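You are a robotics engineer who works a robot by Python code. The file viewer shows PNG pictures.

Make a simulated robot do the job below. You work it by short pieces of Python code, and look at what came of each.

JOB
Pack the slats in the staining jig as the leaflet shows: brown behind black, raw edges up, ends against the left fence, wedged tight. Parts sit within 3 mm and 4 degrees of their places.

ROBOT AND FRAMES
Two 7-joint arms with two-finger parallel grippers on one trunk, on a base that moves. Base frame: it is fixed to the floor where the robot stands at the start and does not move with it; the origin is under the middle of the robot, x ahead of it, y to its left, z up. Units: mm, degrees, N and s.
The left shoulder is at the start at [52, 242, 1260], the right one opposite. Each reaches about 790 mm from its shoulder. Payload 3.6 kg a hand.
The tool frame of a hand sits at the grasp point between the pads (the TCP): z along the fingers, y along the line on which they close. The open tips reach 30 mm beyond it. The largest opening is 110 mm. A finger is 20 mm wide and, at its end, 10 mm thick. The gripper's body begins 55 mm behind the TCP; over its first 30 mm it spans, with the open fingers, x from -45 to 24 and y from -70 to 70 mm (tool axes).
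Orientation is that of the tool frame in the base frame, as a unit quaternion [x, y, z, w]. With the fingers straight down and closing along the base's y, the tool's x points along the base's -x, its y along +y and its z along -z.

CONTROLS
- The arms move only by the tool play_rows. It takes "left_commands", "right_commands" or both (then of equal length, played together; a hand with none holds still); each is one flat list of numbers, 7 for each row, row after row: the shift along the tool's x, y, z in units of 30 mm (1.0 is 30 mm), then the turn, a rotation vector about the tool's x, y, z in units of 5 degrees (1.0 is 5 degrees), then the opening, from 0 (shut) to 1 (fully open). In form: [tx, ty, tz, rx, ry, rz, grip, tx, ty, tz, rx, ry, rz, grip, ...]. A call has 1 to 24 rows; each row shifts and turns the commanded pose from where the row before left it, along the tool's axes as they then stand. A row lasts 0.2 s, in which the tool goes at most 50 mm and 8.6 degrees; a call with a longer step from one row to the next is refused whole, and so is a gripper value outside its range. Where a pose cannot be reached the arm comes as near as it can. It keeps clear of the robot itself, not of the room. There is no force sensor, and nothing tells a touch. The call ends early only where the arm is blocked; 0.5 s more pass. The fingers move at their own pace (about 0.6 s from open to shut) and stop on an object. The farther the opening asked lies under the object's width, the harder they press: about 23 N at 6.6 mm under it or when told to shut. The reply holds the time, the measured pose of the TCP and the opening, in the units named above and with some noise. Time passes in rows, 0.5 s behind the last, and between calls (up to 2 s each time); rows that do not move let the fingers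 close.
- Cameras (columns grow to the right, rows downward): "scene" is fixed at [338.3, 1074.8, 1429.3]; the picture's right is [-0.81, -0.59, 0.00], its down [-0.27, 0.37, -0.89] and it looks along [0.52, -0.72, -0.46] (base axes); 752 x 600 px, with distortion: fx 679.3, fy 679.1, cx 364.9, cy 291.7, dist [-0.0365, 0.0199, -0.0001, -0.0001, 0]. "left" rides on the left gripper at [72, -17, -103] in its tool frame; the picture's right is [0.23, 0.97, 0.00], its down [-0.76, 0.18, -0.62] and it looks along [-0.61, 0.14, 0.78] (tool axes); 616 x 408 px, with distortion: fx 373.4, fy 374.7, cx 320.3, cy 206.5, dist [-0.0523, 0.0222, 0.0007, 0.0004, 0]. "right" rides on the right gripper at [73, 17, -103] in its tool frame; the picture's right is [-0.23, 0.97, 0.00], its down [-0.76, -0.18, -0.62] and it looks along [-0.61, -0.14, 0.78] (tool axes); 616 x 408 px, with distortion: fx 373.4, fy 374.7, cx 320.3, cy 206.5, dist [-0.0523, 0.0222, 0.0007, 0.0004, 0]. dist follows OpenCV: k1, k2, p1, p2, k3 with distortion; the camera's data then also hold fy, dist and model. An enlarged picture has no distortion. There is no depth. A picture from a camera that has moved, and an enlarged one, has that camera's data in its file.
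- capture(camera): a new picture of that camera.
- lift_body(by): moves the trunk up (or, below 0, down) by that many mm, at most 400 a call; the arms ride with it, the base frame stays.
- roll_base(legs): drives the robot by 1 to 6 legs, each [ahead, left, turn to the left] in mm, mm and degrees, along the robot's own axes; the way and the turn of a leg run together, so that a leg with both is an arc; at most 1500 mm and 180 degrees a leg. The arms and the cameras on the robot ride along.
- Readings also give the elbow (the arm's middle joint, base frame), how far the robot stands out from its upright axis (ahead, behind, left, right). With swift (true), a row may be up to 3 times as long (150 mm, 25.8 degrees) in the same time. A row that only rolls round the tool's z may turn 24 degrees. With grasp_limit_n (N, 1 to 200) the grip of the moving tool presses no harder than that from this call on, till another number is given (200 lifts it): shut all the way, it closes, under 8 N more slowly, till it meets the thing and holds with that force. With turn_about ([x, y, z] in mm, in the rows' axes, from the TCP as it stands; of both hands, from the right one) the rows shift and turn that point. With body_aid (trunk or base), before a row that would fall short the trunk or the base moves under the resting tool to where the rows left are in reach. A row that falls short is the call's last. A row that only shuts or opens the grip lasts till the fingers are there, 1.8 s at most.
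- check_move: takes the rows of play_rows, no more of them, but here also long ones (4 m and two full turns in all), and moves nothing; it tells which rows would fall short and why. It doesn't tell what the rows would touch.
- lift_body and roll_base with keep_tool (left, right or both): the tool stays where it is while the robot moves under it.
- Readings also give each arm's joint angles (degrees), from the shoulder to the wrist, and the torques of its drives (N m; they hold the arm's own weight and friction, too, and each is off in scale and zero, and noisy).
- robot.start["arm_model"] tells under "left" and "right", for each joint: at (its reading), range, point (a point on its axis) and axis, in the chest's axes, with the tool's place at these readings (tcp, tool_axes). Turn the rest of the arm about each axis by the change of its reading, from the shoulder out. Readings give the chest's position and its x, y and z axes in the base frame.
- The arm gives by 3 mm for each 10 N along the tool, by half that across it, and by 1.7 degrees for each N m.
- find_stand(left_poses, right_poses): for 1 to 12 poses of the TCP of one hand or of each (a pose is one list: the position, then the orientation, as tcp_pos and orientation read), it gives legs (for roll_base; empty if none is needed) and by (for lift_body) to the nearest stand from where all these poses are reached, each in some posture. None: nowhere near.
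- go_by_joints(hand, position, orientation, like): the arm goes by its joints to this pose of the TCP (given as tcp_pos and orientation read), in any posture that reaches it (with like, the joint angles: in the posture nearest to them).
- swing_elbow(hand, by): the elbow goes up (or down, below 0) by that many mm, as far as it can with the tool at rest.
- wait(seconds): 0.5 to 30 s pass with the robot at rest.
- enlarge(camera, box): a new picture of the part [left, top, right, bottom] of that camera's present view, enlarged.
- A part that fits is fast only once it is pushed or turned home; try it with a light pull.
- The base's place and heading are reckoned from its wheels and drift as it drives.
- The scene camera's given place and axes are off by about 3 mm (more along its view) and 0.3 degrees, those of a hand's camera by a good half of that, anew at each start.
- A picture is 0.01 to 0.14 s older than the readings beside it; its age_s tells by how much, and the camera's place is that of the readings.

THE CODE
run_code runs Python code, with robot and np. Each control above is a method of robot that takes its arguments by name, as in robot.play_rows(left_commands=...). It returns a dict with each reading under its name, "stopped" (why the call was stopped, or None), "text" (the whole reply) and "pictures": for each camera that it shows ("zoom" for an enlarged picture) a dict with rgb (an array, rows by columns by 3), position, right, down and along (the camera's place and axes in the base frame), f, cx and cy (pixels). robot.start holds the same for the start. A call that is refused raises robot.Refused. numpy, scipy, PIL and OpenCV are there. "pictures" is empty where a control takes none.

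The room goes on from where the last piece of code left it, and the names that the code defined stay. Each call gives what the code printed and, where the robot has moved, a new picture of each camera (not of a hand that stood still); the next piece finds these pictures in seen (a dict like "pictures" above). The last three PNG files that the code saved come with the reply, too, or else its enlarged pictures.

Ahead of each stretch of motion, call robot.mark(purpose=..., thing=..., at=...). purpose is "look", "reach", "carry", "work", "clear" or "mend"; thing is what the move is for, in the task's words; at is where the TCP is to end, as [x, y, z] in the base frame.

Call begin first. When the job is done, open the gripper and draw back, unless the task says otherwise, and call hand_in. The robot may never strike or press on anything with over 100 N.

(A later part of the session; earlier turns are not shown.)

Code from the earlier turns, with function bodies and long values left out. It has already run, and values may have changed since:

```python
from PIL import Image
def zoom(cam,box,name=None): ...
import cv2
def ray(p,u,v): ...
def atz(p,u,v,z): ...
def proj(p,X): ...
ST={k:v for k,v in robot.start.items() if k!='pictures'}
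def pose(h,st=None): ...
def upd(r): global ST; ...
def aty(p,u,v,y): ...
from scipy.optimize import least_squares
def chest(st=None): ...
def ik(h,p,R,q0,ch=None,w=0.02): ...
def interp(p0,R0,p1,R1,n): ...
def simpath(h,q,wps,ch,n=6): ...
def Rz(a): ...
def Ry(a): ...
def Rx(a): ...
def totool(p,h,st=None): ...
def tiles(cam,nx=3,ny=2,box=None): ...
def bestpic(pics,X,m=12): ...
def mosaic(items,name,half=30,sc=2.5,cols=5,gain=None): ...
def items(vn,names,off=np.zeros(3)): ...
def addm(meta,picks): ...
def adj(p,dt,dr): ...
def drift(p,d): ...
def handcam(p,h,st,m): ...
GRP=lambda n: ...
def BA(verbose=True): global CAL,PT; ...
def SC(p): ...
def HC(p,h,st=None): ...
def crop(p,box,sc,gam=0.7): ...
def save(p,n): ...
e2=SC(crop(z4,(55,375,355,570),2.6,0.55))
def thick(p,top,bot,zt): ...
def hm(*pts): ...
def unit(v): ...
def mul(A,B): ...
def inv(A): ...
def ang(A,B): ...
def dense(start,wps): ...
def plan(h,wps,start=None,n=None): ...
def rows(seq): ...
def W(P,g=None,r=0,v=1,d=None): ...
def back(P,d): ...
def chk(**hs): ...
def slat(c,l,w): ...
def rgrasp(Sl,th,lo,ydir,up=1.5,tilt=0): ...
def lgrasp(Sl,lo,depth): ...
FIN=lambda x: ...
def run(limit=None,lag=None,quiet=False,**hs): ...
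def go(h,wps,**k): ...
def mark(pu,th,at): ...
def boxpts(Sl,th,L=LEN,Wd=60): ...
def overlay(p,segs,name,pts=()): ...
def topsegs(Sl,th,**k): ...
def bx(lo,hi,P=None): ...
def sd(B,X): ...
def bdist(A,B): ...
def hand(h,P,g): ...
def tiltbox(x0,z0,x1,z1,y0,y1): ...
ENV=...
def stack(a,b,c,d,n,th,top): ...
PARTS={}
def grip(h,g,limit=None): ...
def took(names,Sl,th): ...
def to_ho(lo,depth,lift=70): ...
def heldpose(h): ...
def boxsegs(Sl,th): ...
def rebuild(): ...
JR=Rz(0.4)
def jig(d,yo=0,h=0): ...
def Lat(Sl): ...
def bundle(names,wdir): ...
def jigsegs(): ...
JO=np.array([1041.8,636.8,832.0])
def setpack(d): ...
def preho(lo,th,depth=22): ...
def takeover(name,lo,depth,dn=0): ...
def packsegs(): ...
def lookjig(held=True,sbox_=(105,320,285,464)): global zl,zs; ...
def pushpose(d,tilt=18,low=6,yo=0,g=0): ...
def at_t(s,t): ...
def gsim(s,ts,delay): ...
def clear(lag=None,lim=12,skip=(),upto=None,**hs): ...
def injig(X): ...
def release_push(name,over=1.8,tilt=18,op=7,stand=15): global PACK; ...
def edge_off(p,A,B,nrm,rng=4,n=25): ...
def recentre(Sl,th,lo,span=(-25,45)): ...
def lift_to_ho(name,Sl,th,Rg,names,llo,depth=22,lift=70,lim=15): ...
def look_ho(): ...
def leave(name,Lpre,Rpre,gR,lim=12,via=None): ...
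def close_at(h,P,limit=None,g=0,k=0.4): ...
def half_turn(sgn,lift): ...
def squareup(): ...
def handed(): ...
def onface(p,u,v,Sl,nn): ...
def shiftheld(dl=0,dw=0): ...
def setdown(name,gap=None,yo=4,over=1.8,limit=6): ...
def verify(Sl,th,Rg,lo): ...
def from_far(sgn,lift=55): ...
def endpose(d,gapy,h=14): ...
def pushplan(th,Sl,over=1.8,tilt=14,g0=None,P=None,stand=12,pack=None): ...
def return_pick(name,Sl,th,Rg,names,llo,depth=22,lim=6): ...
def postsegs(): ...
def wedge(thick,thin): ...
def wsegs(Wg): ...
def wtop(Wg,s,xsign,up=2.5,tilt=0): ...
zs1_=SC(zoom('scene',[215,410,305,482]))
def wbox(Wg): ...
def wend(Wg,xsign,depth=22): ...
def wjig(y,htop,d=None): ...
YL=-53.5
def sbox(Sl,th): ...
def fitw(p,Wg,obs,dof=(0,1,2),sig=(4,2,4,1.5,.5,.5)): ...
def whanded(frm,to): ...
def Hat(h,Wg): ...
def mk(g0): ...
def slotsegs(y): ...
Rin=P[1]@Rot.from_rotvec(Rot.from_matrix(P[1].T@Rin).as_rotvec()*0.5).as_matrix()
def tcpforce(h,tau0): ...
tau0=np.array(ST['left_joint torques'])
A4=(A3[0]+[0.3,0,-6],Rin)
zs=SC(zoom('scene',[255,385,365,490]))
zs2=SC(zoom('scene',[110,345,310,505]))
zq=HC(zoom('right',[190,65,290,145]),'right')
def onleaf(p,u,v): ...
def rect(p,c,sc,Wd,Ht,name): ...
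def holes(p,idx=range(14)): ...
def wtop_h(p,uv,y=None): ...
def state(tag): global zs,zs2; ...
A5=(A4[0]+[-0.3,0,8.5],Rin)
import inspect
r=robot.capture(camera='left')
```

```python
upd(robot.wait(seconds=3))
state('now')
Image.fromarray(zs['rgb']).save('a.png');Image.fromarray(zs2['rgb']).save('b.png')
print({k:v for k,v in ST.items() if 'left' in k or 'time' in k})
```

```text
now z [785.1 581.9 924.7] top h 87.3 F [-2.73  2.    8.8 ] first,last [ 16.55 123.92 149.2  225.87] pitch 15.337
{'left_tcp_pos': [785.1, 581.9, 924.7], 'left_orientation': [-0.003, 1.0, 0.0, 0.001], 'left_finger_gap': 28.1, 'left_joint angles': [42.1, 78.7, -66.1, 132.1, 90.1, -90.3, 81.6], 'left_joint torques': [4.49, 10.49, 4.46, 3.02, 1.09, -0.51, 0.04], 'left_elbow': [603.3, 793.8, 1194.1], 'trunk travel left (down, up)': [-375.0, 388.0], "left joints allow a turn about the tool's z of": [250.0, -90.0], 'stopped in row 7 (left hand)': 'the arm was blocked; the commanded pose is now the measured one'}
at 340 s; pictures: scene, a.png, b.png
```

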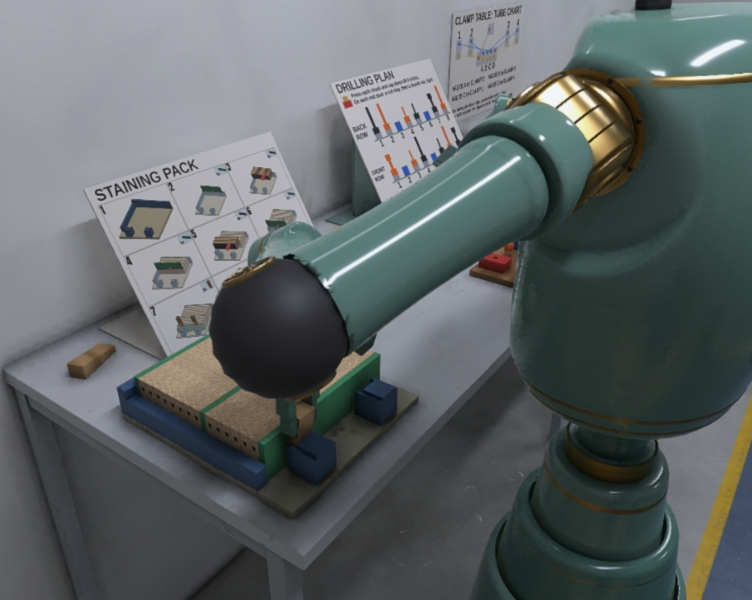

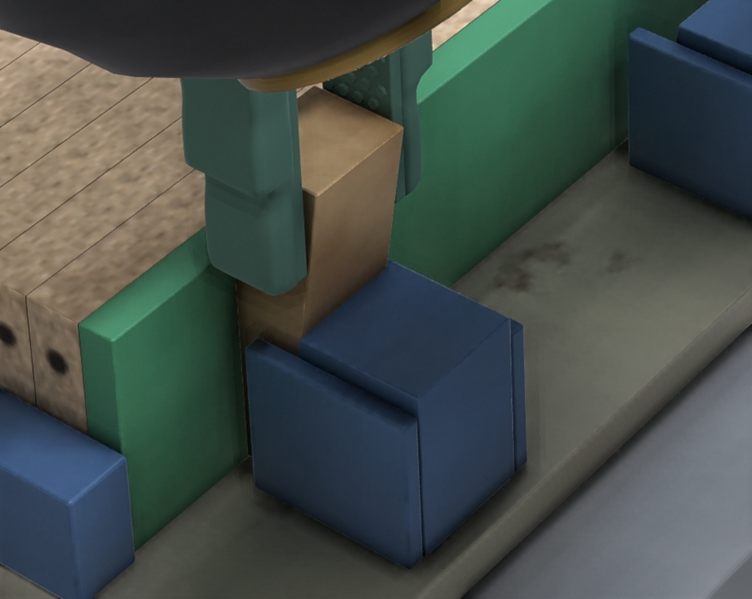

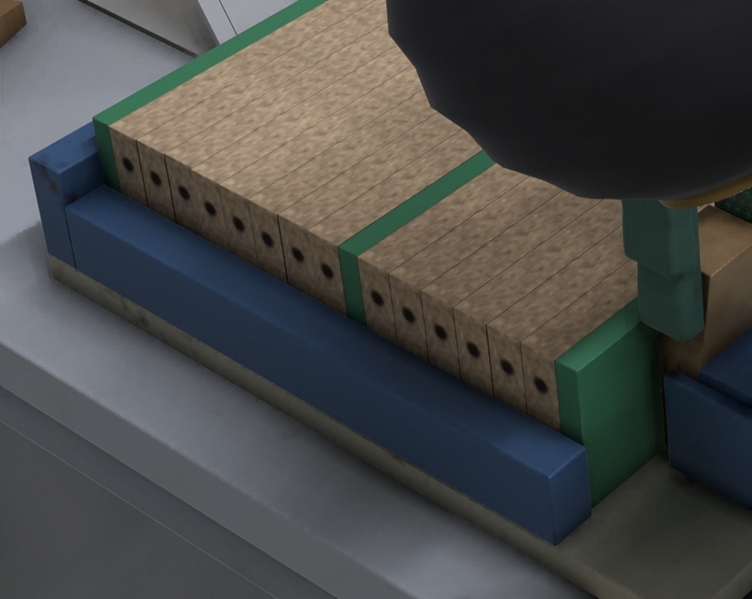

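```python
print(wtop_h(zs,(313,196),YL+14.3), wtop_h(zs,(403,126),YL-14.3))
print(wtop_h(zs,(313,196),-51.5+14.3), wtop_h(zs,(403,126),-51.5-14.3))
overlay(zs,wsegs(heldpose('left'))+slotsegs(YL),'a.png')
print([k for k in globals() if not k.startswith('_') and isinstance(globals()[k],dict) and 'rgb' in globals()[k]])
```

```text
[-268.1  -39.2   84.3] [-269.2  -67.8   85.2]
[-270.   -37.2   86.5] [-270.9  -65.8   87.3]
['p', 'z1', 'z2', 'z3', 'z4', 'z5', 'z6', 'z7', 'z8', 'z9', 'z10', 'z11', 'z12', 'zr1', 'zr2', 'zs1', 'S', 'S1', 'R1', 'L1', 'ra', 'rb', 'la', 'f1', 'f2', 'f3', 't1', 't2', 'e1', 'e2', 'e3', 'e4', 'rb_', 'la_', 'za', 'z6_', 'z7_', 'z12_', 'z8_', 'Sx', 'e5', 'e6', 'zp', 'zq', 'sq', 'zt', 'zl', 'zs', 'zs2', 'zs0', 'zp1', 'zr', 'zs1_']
at 340 s; pictures: a.png
```

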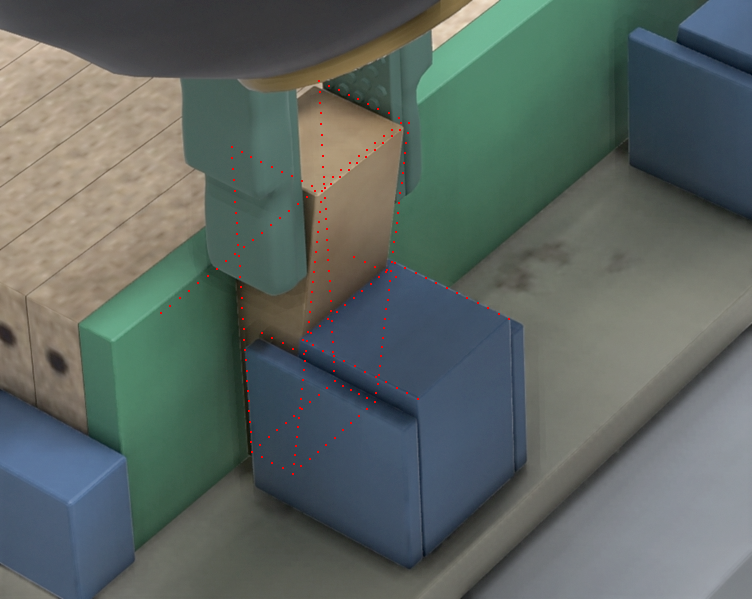

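```python
for n in ('zs0','zs1_','zp1','zr','zl','zt','zp','zq','zs1'):
    p_=globals()[n];print(n,p_['rgb'].shape,np.round(p_['position']),round(p_['f']),np.round(p_['along'],2))
im=np.concatenate([zs1_['rgb'][:600,:752],zs['rgb']],1) if zs1_['rgb'].shape==zs['rgb'].shape else zs['rgb']
Image.fromarray(im).save('a.png')
import glob,os
print(sorted(glob.glob('*.png'),key=os.path.getmtime)[-80:])
```

```text
zs0 (599, 752, 3) [ 331. 1072. 1430.] 5598 [ 0.5 -0.7 -0.5]
zs1_ (599, 752, 3) [ 331. 1072. 1430.] 5598 [ 0.5 -0.7 -0.5]
zp1 (411, 616, 3) [ 797.  558. 1076.] 1252 [ 0.1 -0.6 -0.8]
zr (411, 616, 3) [1021.  331.  955.] 559 [-0.6  0.1 -0.8]
zl (411, 616, 3) [ 716.  565. 1027.] 1079 [ 0.6  0.1 -0.8]
zt (411, 616, 3) [  70.  -18. -104.] 581 [-0.6  0.1  0.8]
zp (411, 616, 3) [ 882.   51. 1084.] 1346 [ 0.1  0.6 -0.8]
zq (411, 616, 3) [ 784.   48. 1047.] 1880 [ 0.7  0.7 -0.1]
zs1 (599, 752, 3) [ 338. 1075. 1429.] 5071 [ 0.5 -0.7 -0.5]
['n.png', 'd.png', 'c.png', 'sc.png', 'l.png', 'b.png', 'a.png']
at 340 s; pictures: a.png
```

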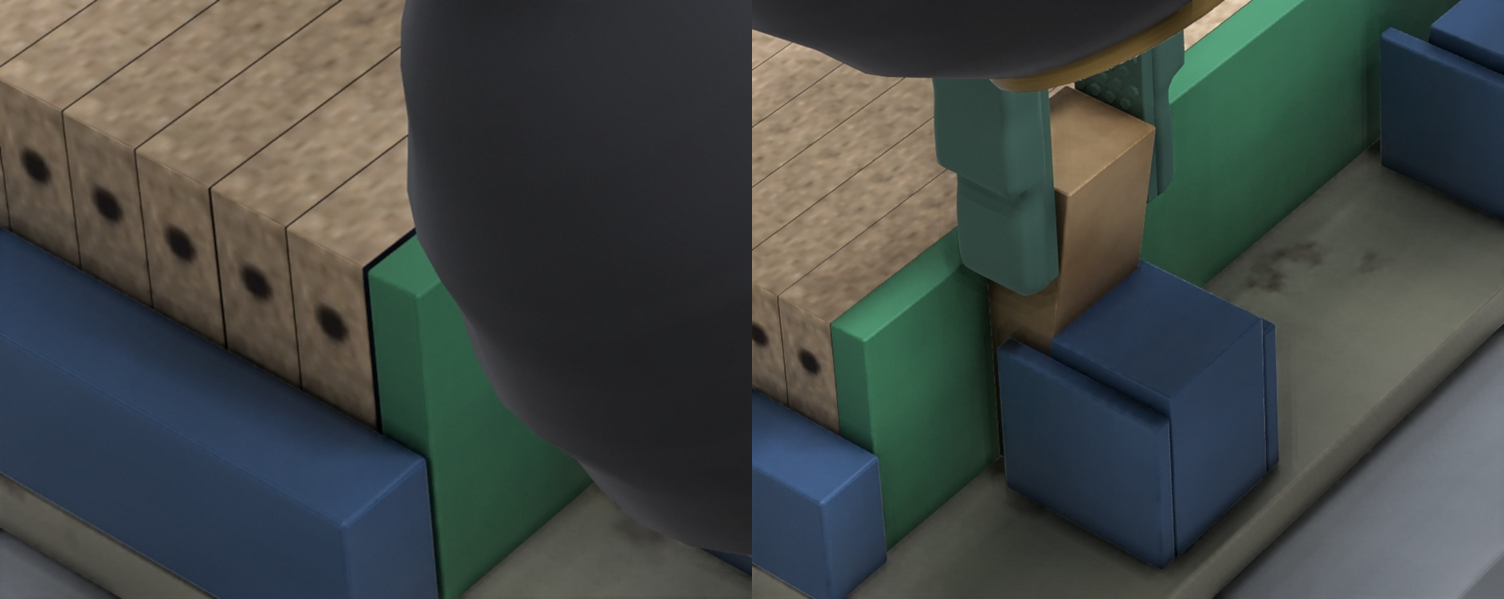

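```python
Image.fromarray(zq['rgb']).resize((1232,822),Image.LANCZOS).save('a.png')
z_=zoom('scene',[140,280,240,360],'b.png')
r=robot.capture(camera='right');Image.fromarray(r['pictures']['right']['rgb']).save('c.png')
```

```text
at 340 s; pictures: a.png, b.png, c.png
```

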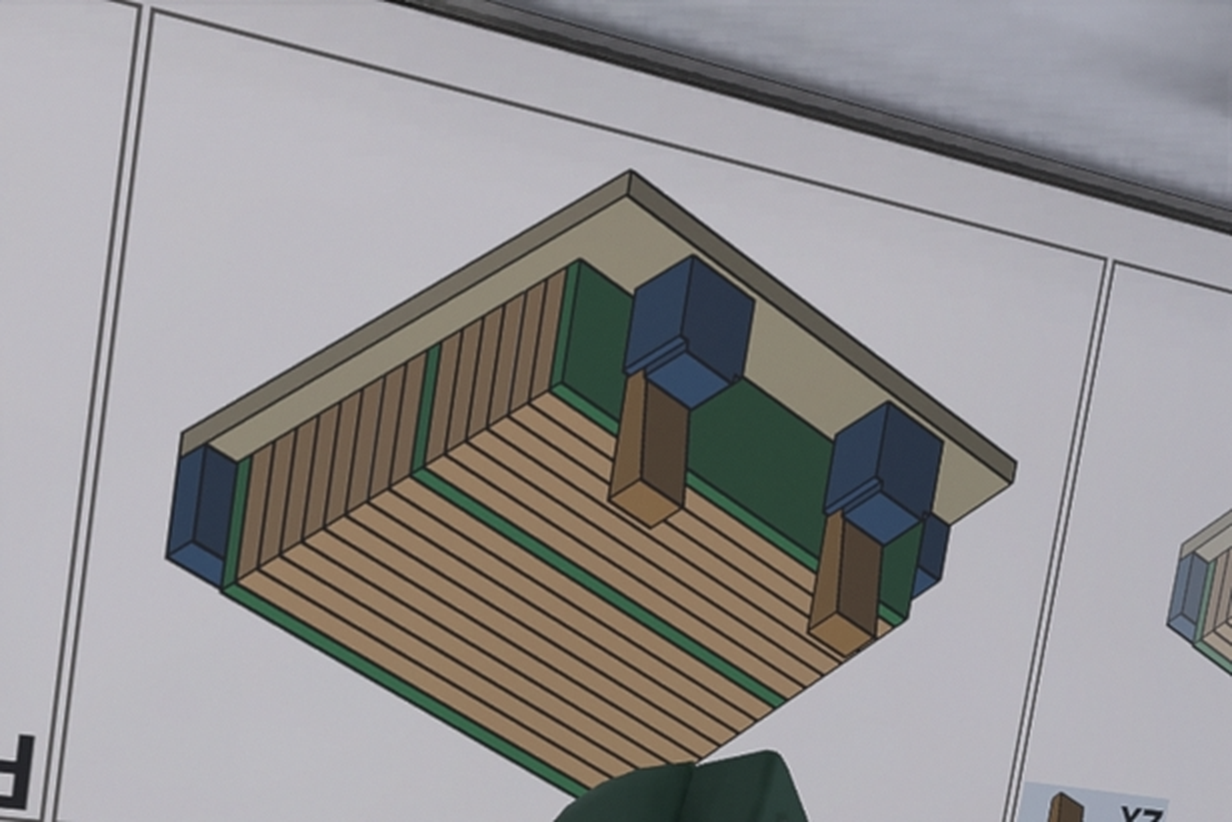

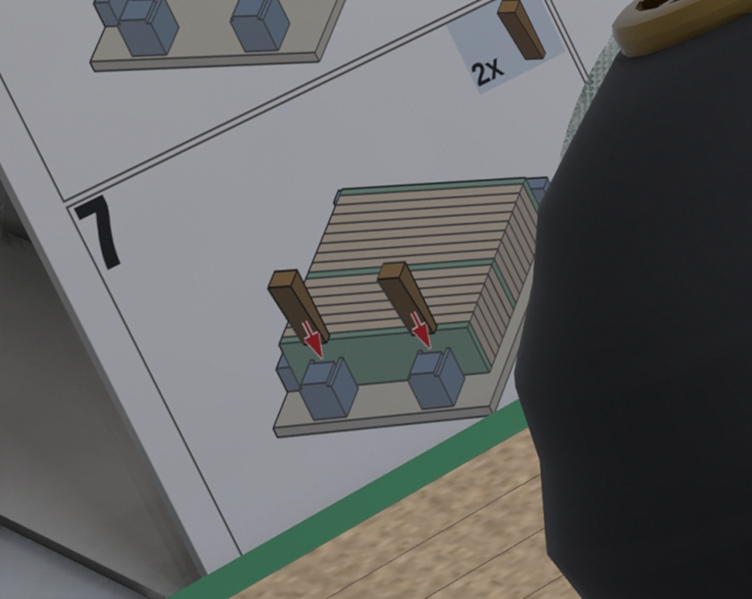

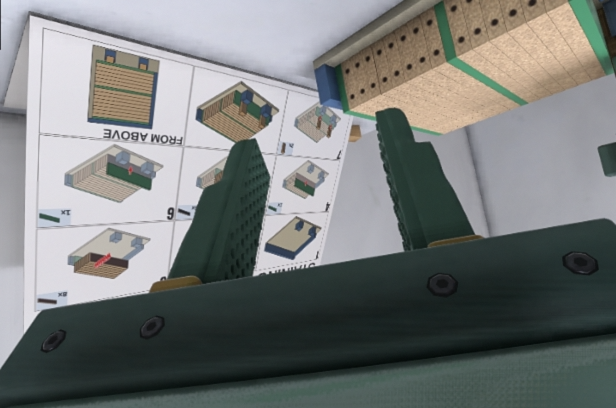

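```python
def whgt(p,top,foot):
    a=injig(atz(p,*foot,JO[2]+44.2));b=wtop_h(p,top,a[1]);return np.round(a,1),np.round(b,1)
print(whgt(zs,(403,126),(387,264)),whgt(zs,(313,196),(300,344)))
zsA=zs
A6=(A5[0]+[0,-1.5,5.5],A5[1])
mark('mend','wedge',A6[0])
run(left=plan('left',[W(A6,v=.05)],start=A5+(0,)))
state('up')
Image.fromarray(zs['rgb']).save('a.png')
```

```text
(array([-262.6,  -68. ,   44.2]), array([-269.1,  -68. ,   85.1])) (array([-264.3,  -36.5,   44.2]), array([-270.6,  -36.5,   87.2]))
left 3 rows [785.2 581.4 929.9] err [-0.3 -1.1 -0.6] ang 0.53 gap 28.1 q [43, 79, -66, 133, 91, -92, 83] elb [604, 794, 1198]
up z [785.2 581.4 929.9] top h 92.5 F [-1.34 -1.77  8.07] first,last [ 16.59 124.19 149.55 226.48] pitch 15.378
at 341 s; pictures: scene, left, a.png
```

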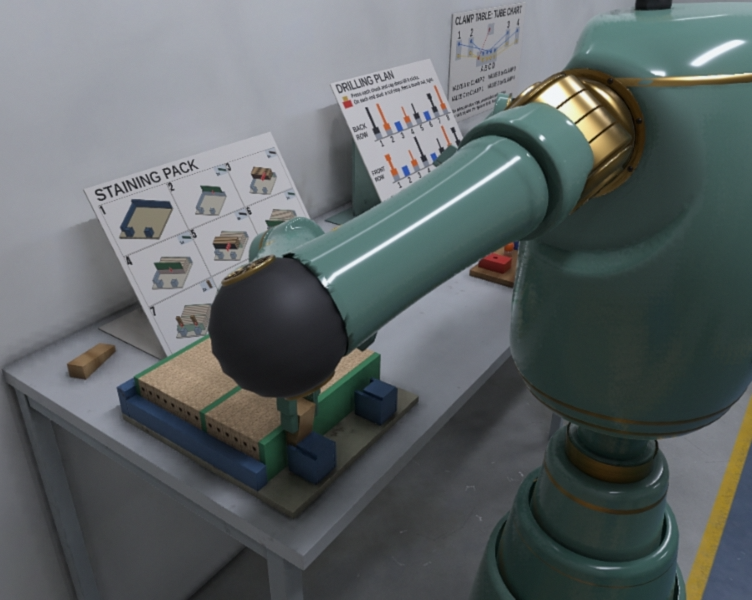

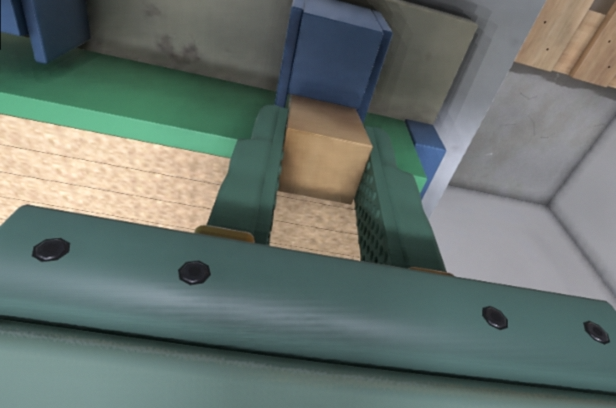

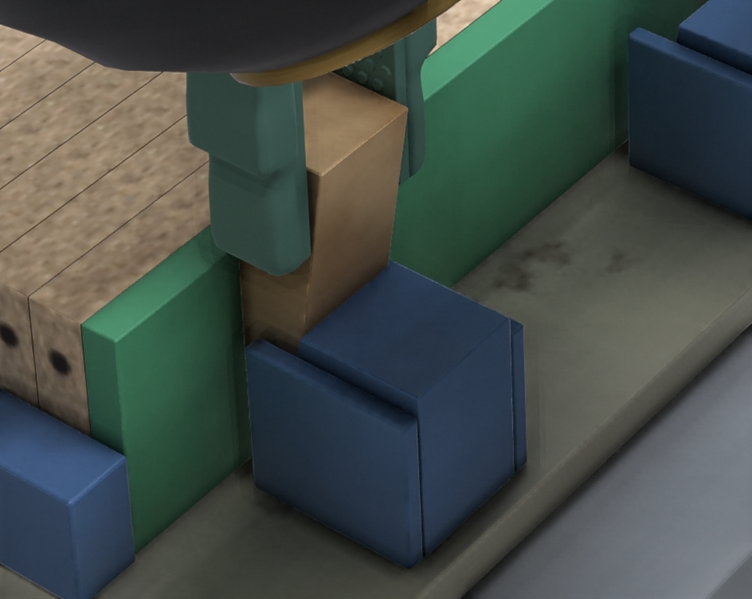

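```python
zf=zoom('right',[188,72,288,139])
acc=[zf['rgb'].astype(float)]+[zoom('right',[188,72,288,139])['rgb'].astype(float) for i in range(3)]
zf['rgb']=np.mean(acc,0).astype(np.uint8)
Image.fromarray(zf['rgb']).resize((zf['rgb'].shape[1]*2,zf['rgb'].shape[0]*2),Image.LANCZOS).save('a.png')
zf2=zoom('right',[75,38,175,132])
Image.fromarray(zf2['rgb']).resize((zf2['rgb'].shape[1]*2,zf2['rgb'].shape[0]*2),Image.LANCZOS).save('b.png')
print(zf['rgb'].shape,zf['f'],zf2['rgb'].shape)
print(whgt(zs,(408,108),(389,264)),whgt(zs,(319,177),(303,343)))
```

```text
(411, 616, 3) 2242.0 (411, 616, 3)
(array([-263. ,  -68.2,   44.2]), array([-270.5,  -68.2,   90.4])) (array([-264.6,  -37.2,   44.2]), array([-272. ,  -37.2,   92.4]))
at 341 s; pictures: a.png, b.png
```

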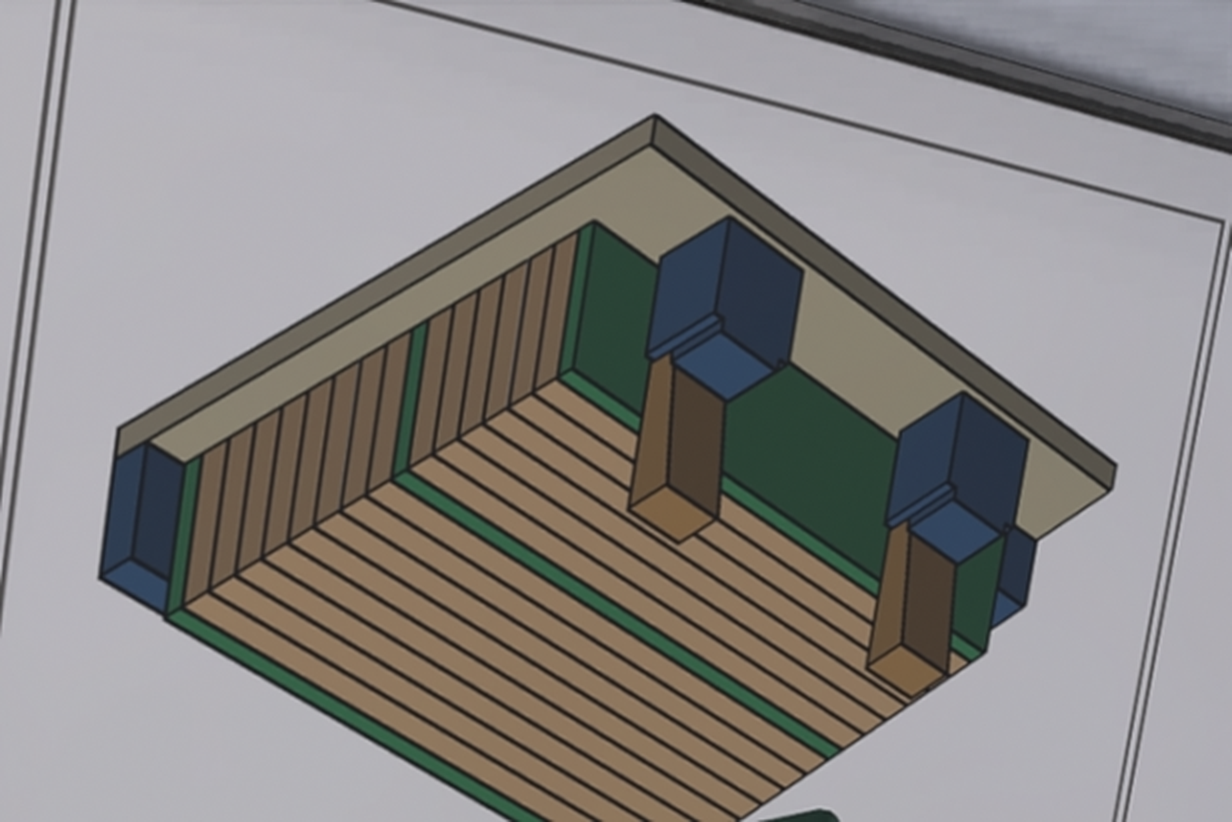

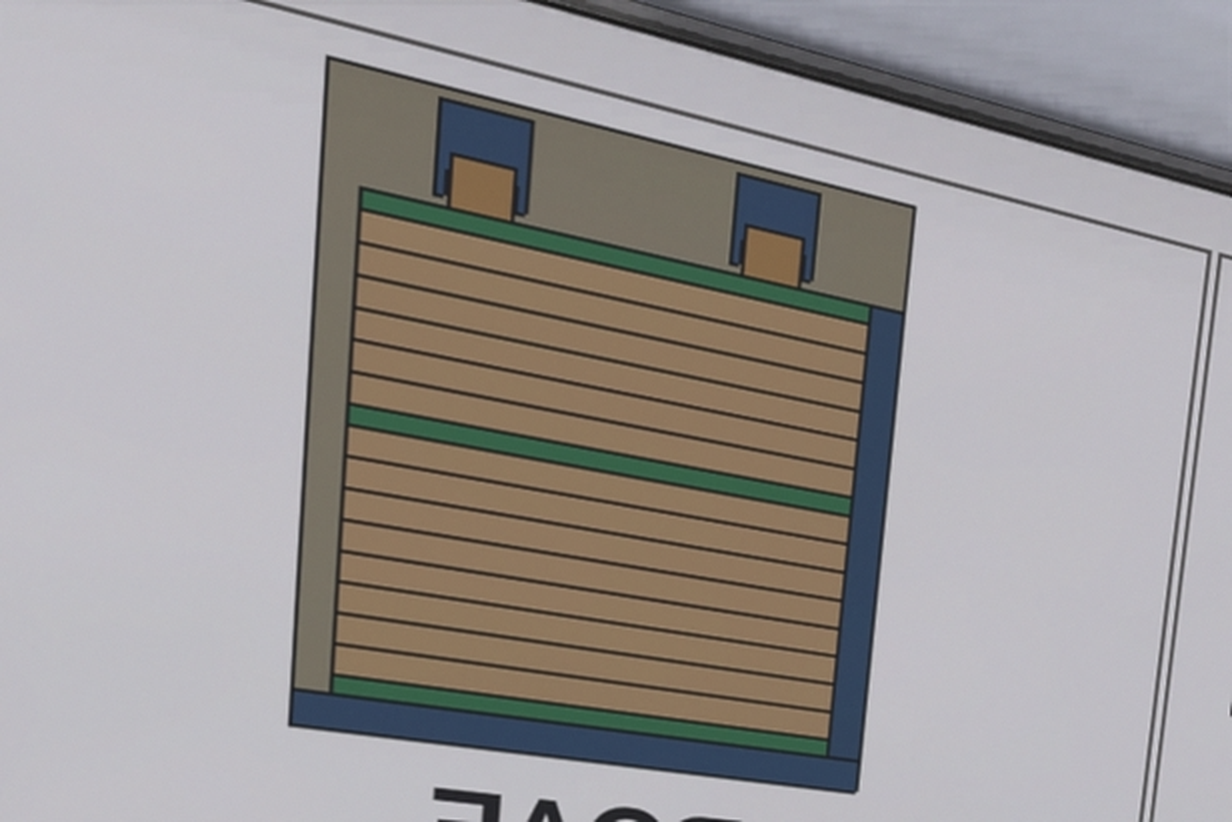

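```python
big=Image.fromarray(zf['rgb']).resize((616*4,411*4),Image.BICUBIC)
big.crop((1080,400,1680,1150)).save('a.png');big.crop((1660,900,2160,1450)).save('b.png');big.crop((180,600,900,1300)).save('c.png')
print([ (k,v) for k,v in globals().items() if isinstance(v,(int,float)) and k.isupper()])
```

```text
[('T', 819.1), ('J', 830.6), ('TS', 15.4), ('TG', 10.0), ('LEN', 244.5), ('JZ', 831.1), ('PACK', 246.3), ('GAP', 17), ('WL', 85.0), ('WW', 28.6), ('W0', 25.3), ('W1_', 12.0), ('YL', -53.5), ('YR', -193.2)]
at 341 s; pictures: a.png, b.png, c.png
```

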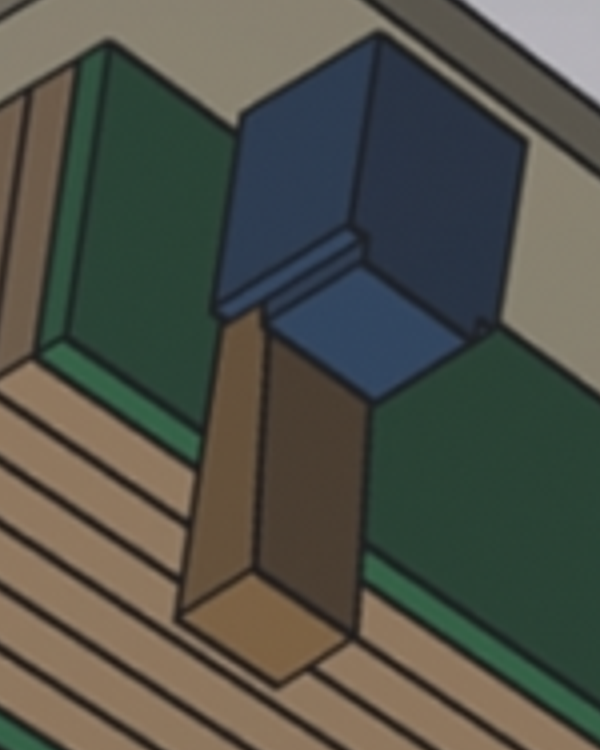

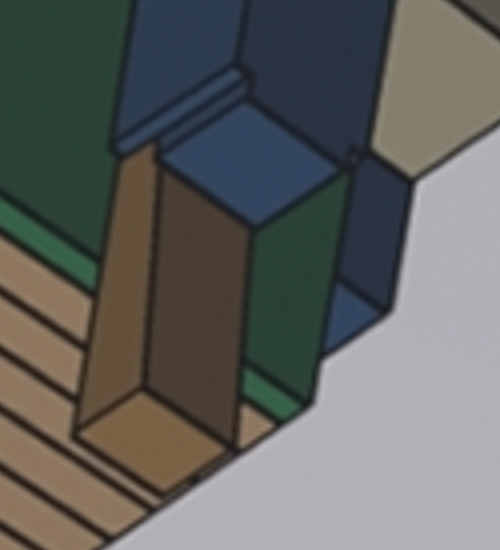

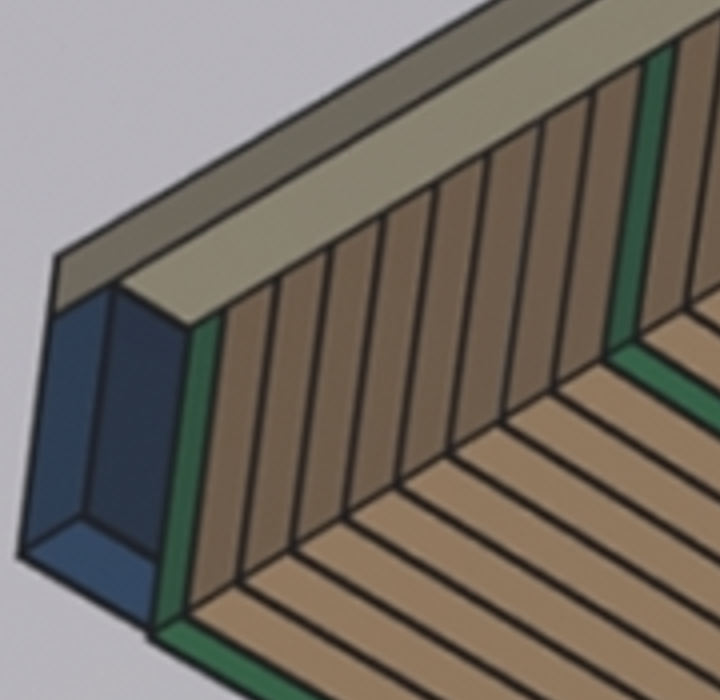

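```python
PK=245.6;L_=244.5;HB=60.
known=[((PK,-L_,0),(1189,442)),((PK,-L_,HB),(1146,738)),((PK-10,-L_,0),(1159,463)),((PK-10,-L_,HB),(1116,756)),((PK,0,HB),(1972,1305)),((PK-10,0,HB),(1944,1324)),
((0,-L_,0),(369,928)),((0,-L_,HB),(331,1234)),((10,-L_,0),(402,911)),((10,-L_,HB),(367,1214)),((133.2,-L_,0),(824,661)),((133.2,-L_,HB),(786,958)),((143.2,-L_,0),(856,642)),((143.2,-L_,HB),(817,939)),((143.2,0,HB),(1676,1496)),((133.2,0,HB),(1646,1514))]
def unk(x):
    yr,yl,h,w,t,dp,hp,wp=x
    return [((PK,yr-w/2,h),(1258,1018)),((PK+t,yr-w/2,h),(1334,969)),((PK+t,yr+w/2,h),(1436,1036)),((PK,yr+w/2,h),(1358,1086)),
    ((PK,yl-w/2,h),(1735,1335)),((PK+t,yl-w/2,h),(1803,1286)),((PK+t,yl+w/2,h),(1895,1349)),((PK,yl+w/2,h),(1825,1397)),
    ((dp,yr-wp/2,hp),(1347,727)),((dp,yr+wp/2,hp),(1452,804)),((dp,yl-wp/2,hp),(1818,1058)),((dp,yl+wp/2,hp),(1913,1129))]
def res_(x):
    P=np.r_[x[:11],1].reshape(3,4)*[[1],[1],[1]];o=[]
    for X,uv in known+unk(x[11:]):
        q=P@np.r_[np.array(X)/100,1];o+=list(q[:2]/q[2]*1000-uv)
    return np.array(o)
Aq=np.array([np.r_[np.array(X)/100,1] for X,_ in known]);Bq=np.array([uv for _,uv in known])/1000
x0=np.r_[np.linalg.lstsq(Aq,Bq,rcond=None)[0].T.ravel(),0,0,0,-193,-53,98,28.6,25.3,264,44,32]
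s_=least_squares(res_,x0);print(np.round(s_.x[11:],2),np.sqrt(np.mean(s_.fun**2)))
C_=np.linalg.inv(s_.jac.T@s_.jac)*np.mean(s_.fun**2)*1.5;print(np.sqrt(np.diag(C_))[11:].round(2))
```

```text
[-192.6  -52.4   99.    28.8   24.8  263.1   46.    30.5] 1.3272569382359225
[0.6 0.6 0.3 0.3 0.3 0.7 0.6 0.4]
at 341 s; pictures: none, as the robot has not moved
```

```python
def avgzoom(cam,box,n=4):
    zz=[zoom(cam,box) for i in range(n)];z=dict(zz[0]);z['rgb']=np.mean([q['rgb'].astype(float) for q in zz],0).astype(np.uint8);return z
def crop(p,box,k,name,gam=.7):
    im=Image.fromarray((255*(p['rgb']/255.)**gam).astype(np.uint8)).crop(box);im.resize((im.width*k,im.height*k),Image.BICUBIC).save(name)
zs=SC(avgzoom('scene',[255,385,365,490]))
crop(zs,(220,60,540,420),3,'a.png')
```

```text
at 341 s; pictures: a.png
```

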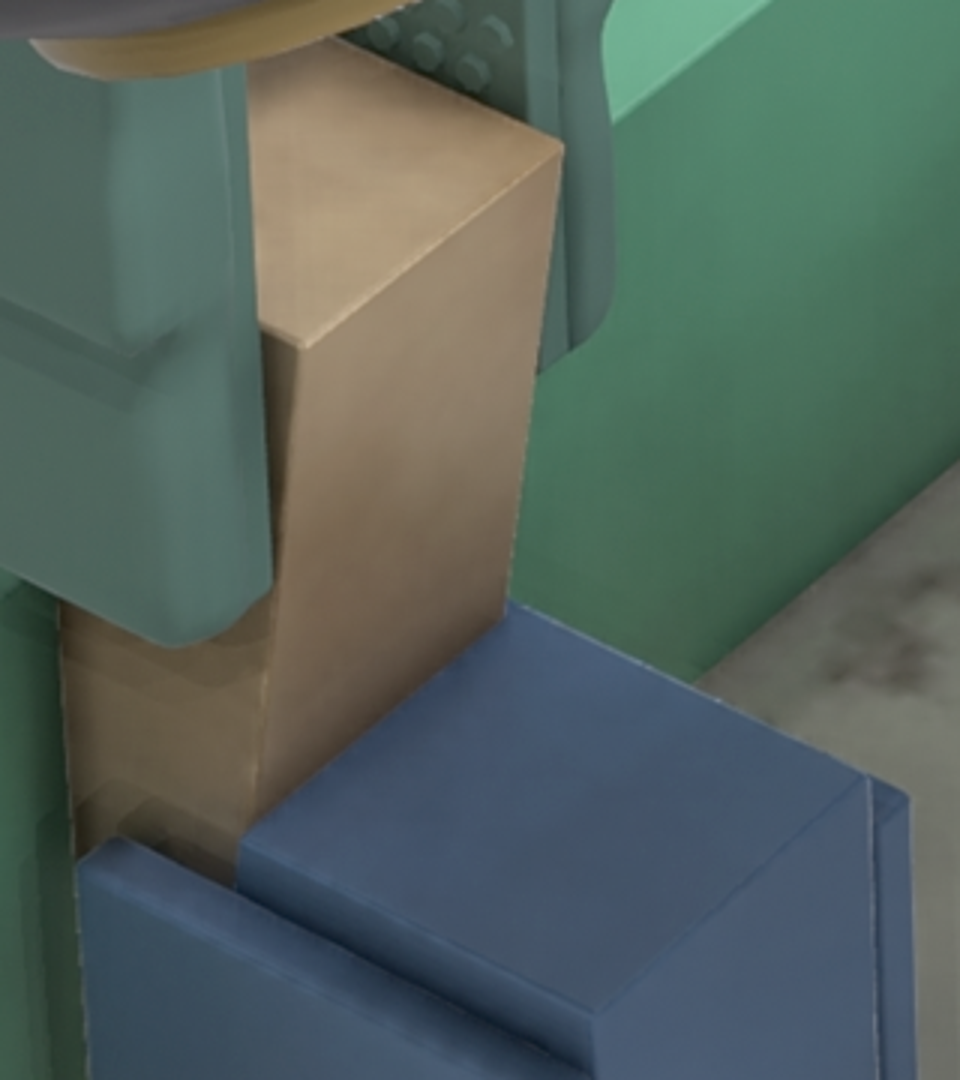

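```python
print(whgt(zs,(407.7,109),(388.7,264.7)),whgt(zs,(320.3,175.3),(305,335.3)))
for uv in [(299,340),(394,260),(418.5,398),(509,318)]: print(injig(atz(zs,*uv,JO[2]+44.2)).round(1))
```

```text
(array([-263.1,  -68. ,   44.2]), array([-270.6,  -68. ,   90.3])) (array([-263.4,  -39.3,   44.2]), array([-270.4,  -39.3,   90.8]))
[-263.3  -37.4   44.2]
[-263.   -69.9   44.2]
[-295.9  -38.1   44.2]
[-295.8  -69.4   44.2]
at 341 s; pictures: none, as the robot has not moved
```

```python
A7=(A6[0]+[0,0,4.3],A6[1])
mark('mend','wedge',A7[0])
run(left=plan('left',[W(A7,v=.05)],start=A6+(0,)))
state('up2')
zs=SC(avgzoom('scene',[255,385,365,490]))
crop(zs,(220,60,540,420),3,'a.png')
```

```text
left 2 rows [784.8 580.8 935.5] err [-0.7 -1.7  0.7] ang 0.23 gap 28.1 q [43, 79, -65, 133, 92, -92, 83] elb [600, 793, 1201]
up2 z [784.8 580.8 935.5] top h 98.1 F [0.5  1.25 6.36] first,last [ 16.64 124.49 149.9  227.05] pitch 15.417
at 342 s; pictures: scene, left, a.png
```

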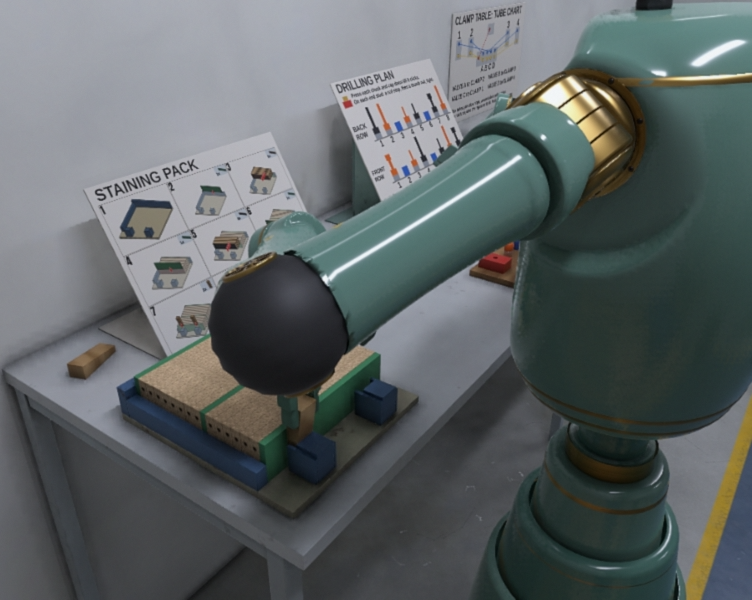

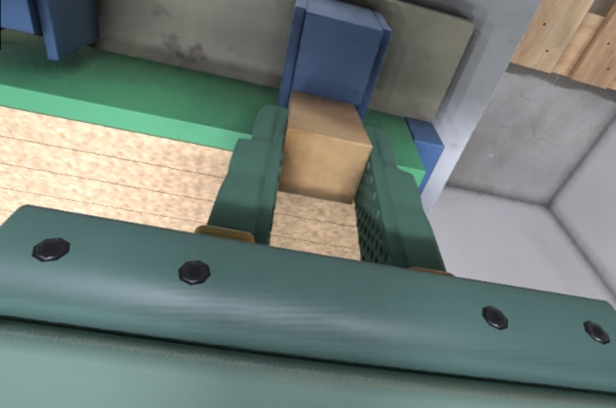

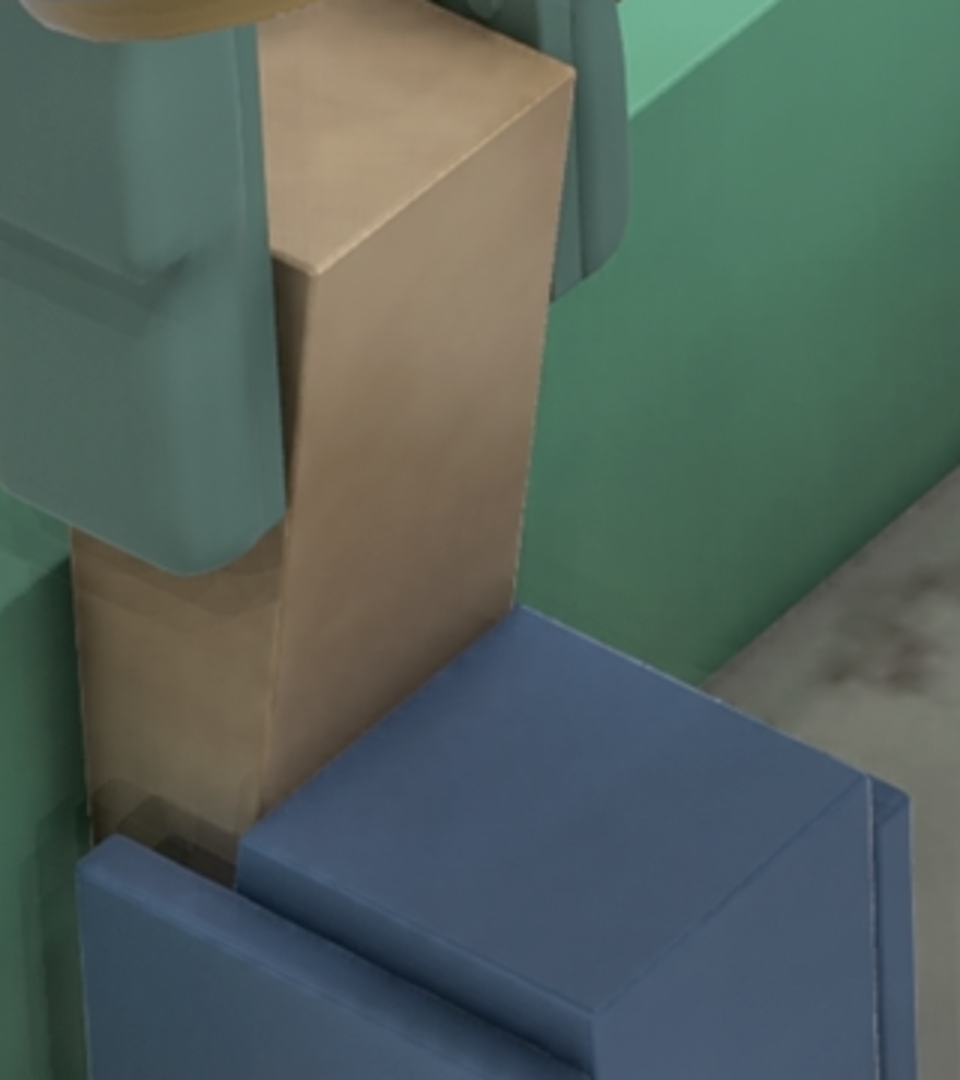

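```python
def c2(uv,k=3,o=(220,60)): return (uv[0]/k+o[0],uv[1]/k+o[1])
print(whgt(zs,c2((575,72)),c2((513,607))),whgt(zs,c2((315,273)),c2((262,820))))
A8=(A7[0]+[0,0,-2.0],A7[1])
mark('work','wedge',A8[0])
run(left=plan('left',[W(A8,v=.05)],start=A7+(0,)))
state('press')
zs=SC(avgzoom('scene',[255,385,365,490]))
crop(zs,(220,60,540,420),3,'a.png')
```

```text
(array([-263. ,  -68.9,   44.2]), array([-271.2,  -68.9,   96.6])) (array([-263.3,  -40.1,   44.2]), array([-271.4,  -40.1,   97.1]))
left 1 rows [784.1 579.9 933.3] err [-1.4 -2.6  0.5] ang 0.26 gap 28.1 q [43, 79, -66, 133, 92, -92, 83] elb [604, 792, 1201]
press z [784.1 579.9 933.3] top h 95.9 F [ 1.46 -0.53  5.74] first,last [ 16.61 124.48 149.92 227.06] pitch 15.418
at 342 s; pictures: scene, a.png
```

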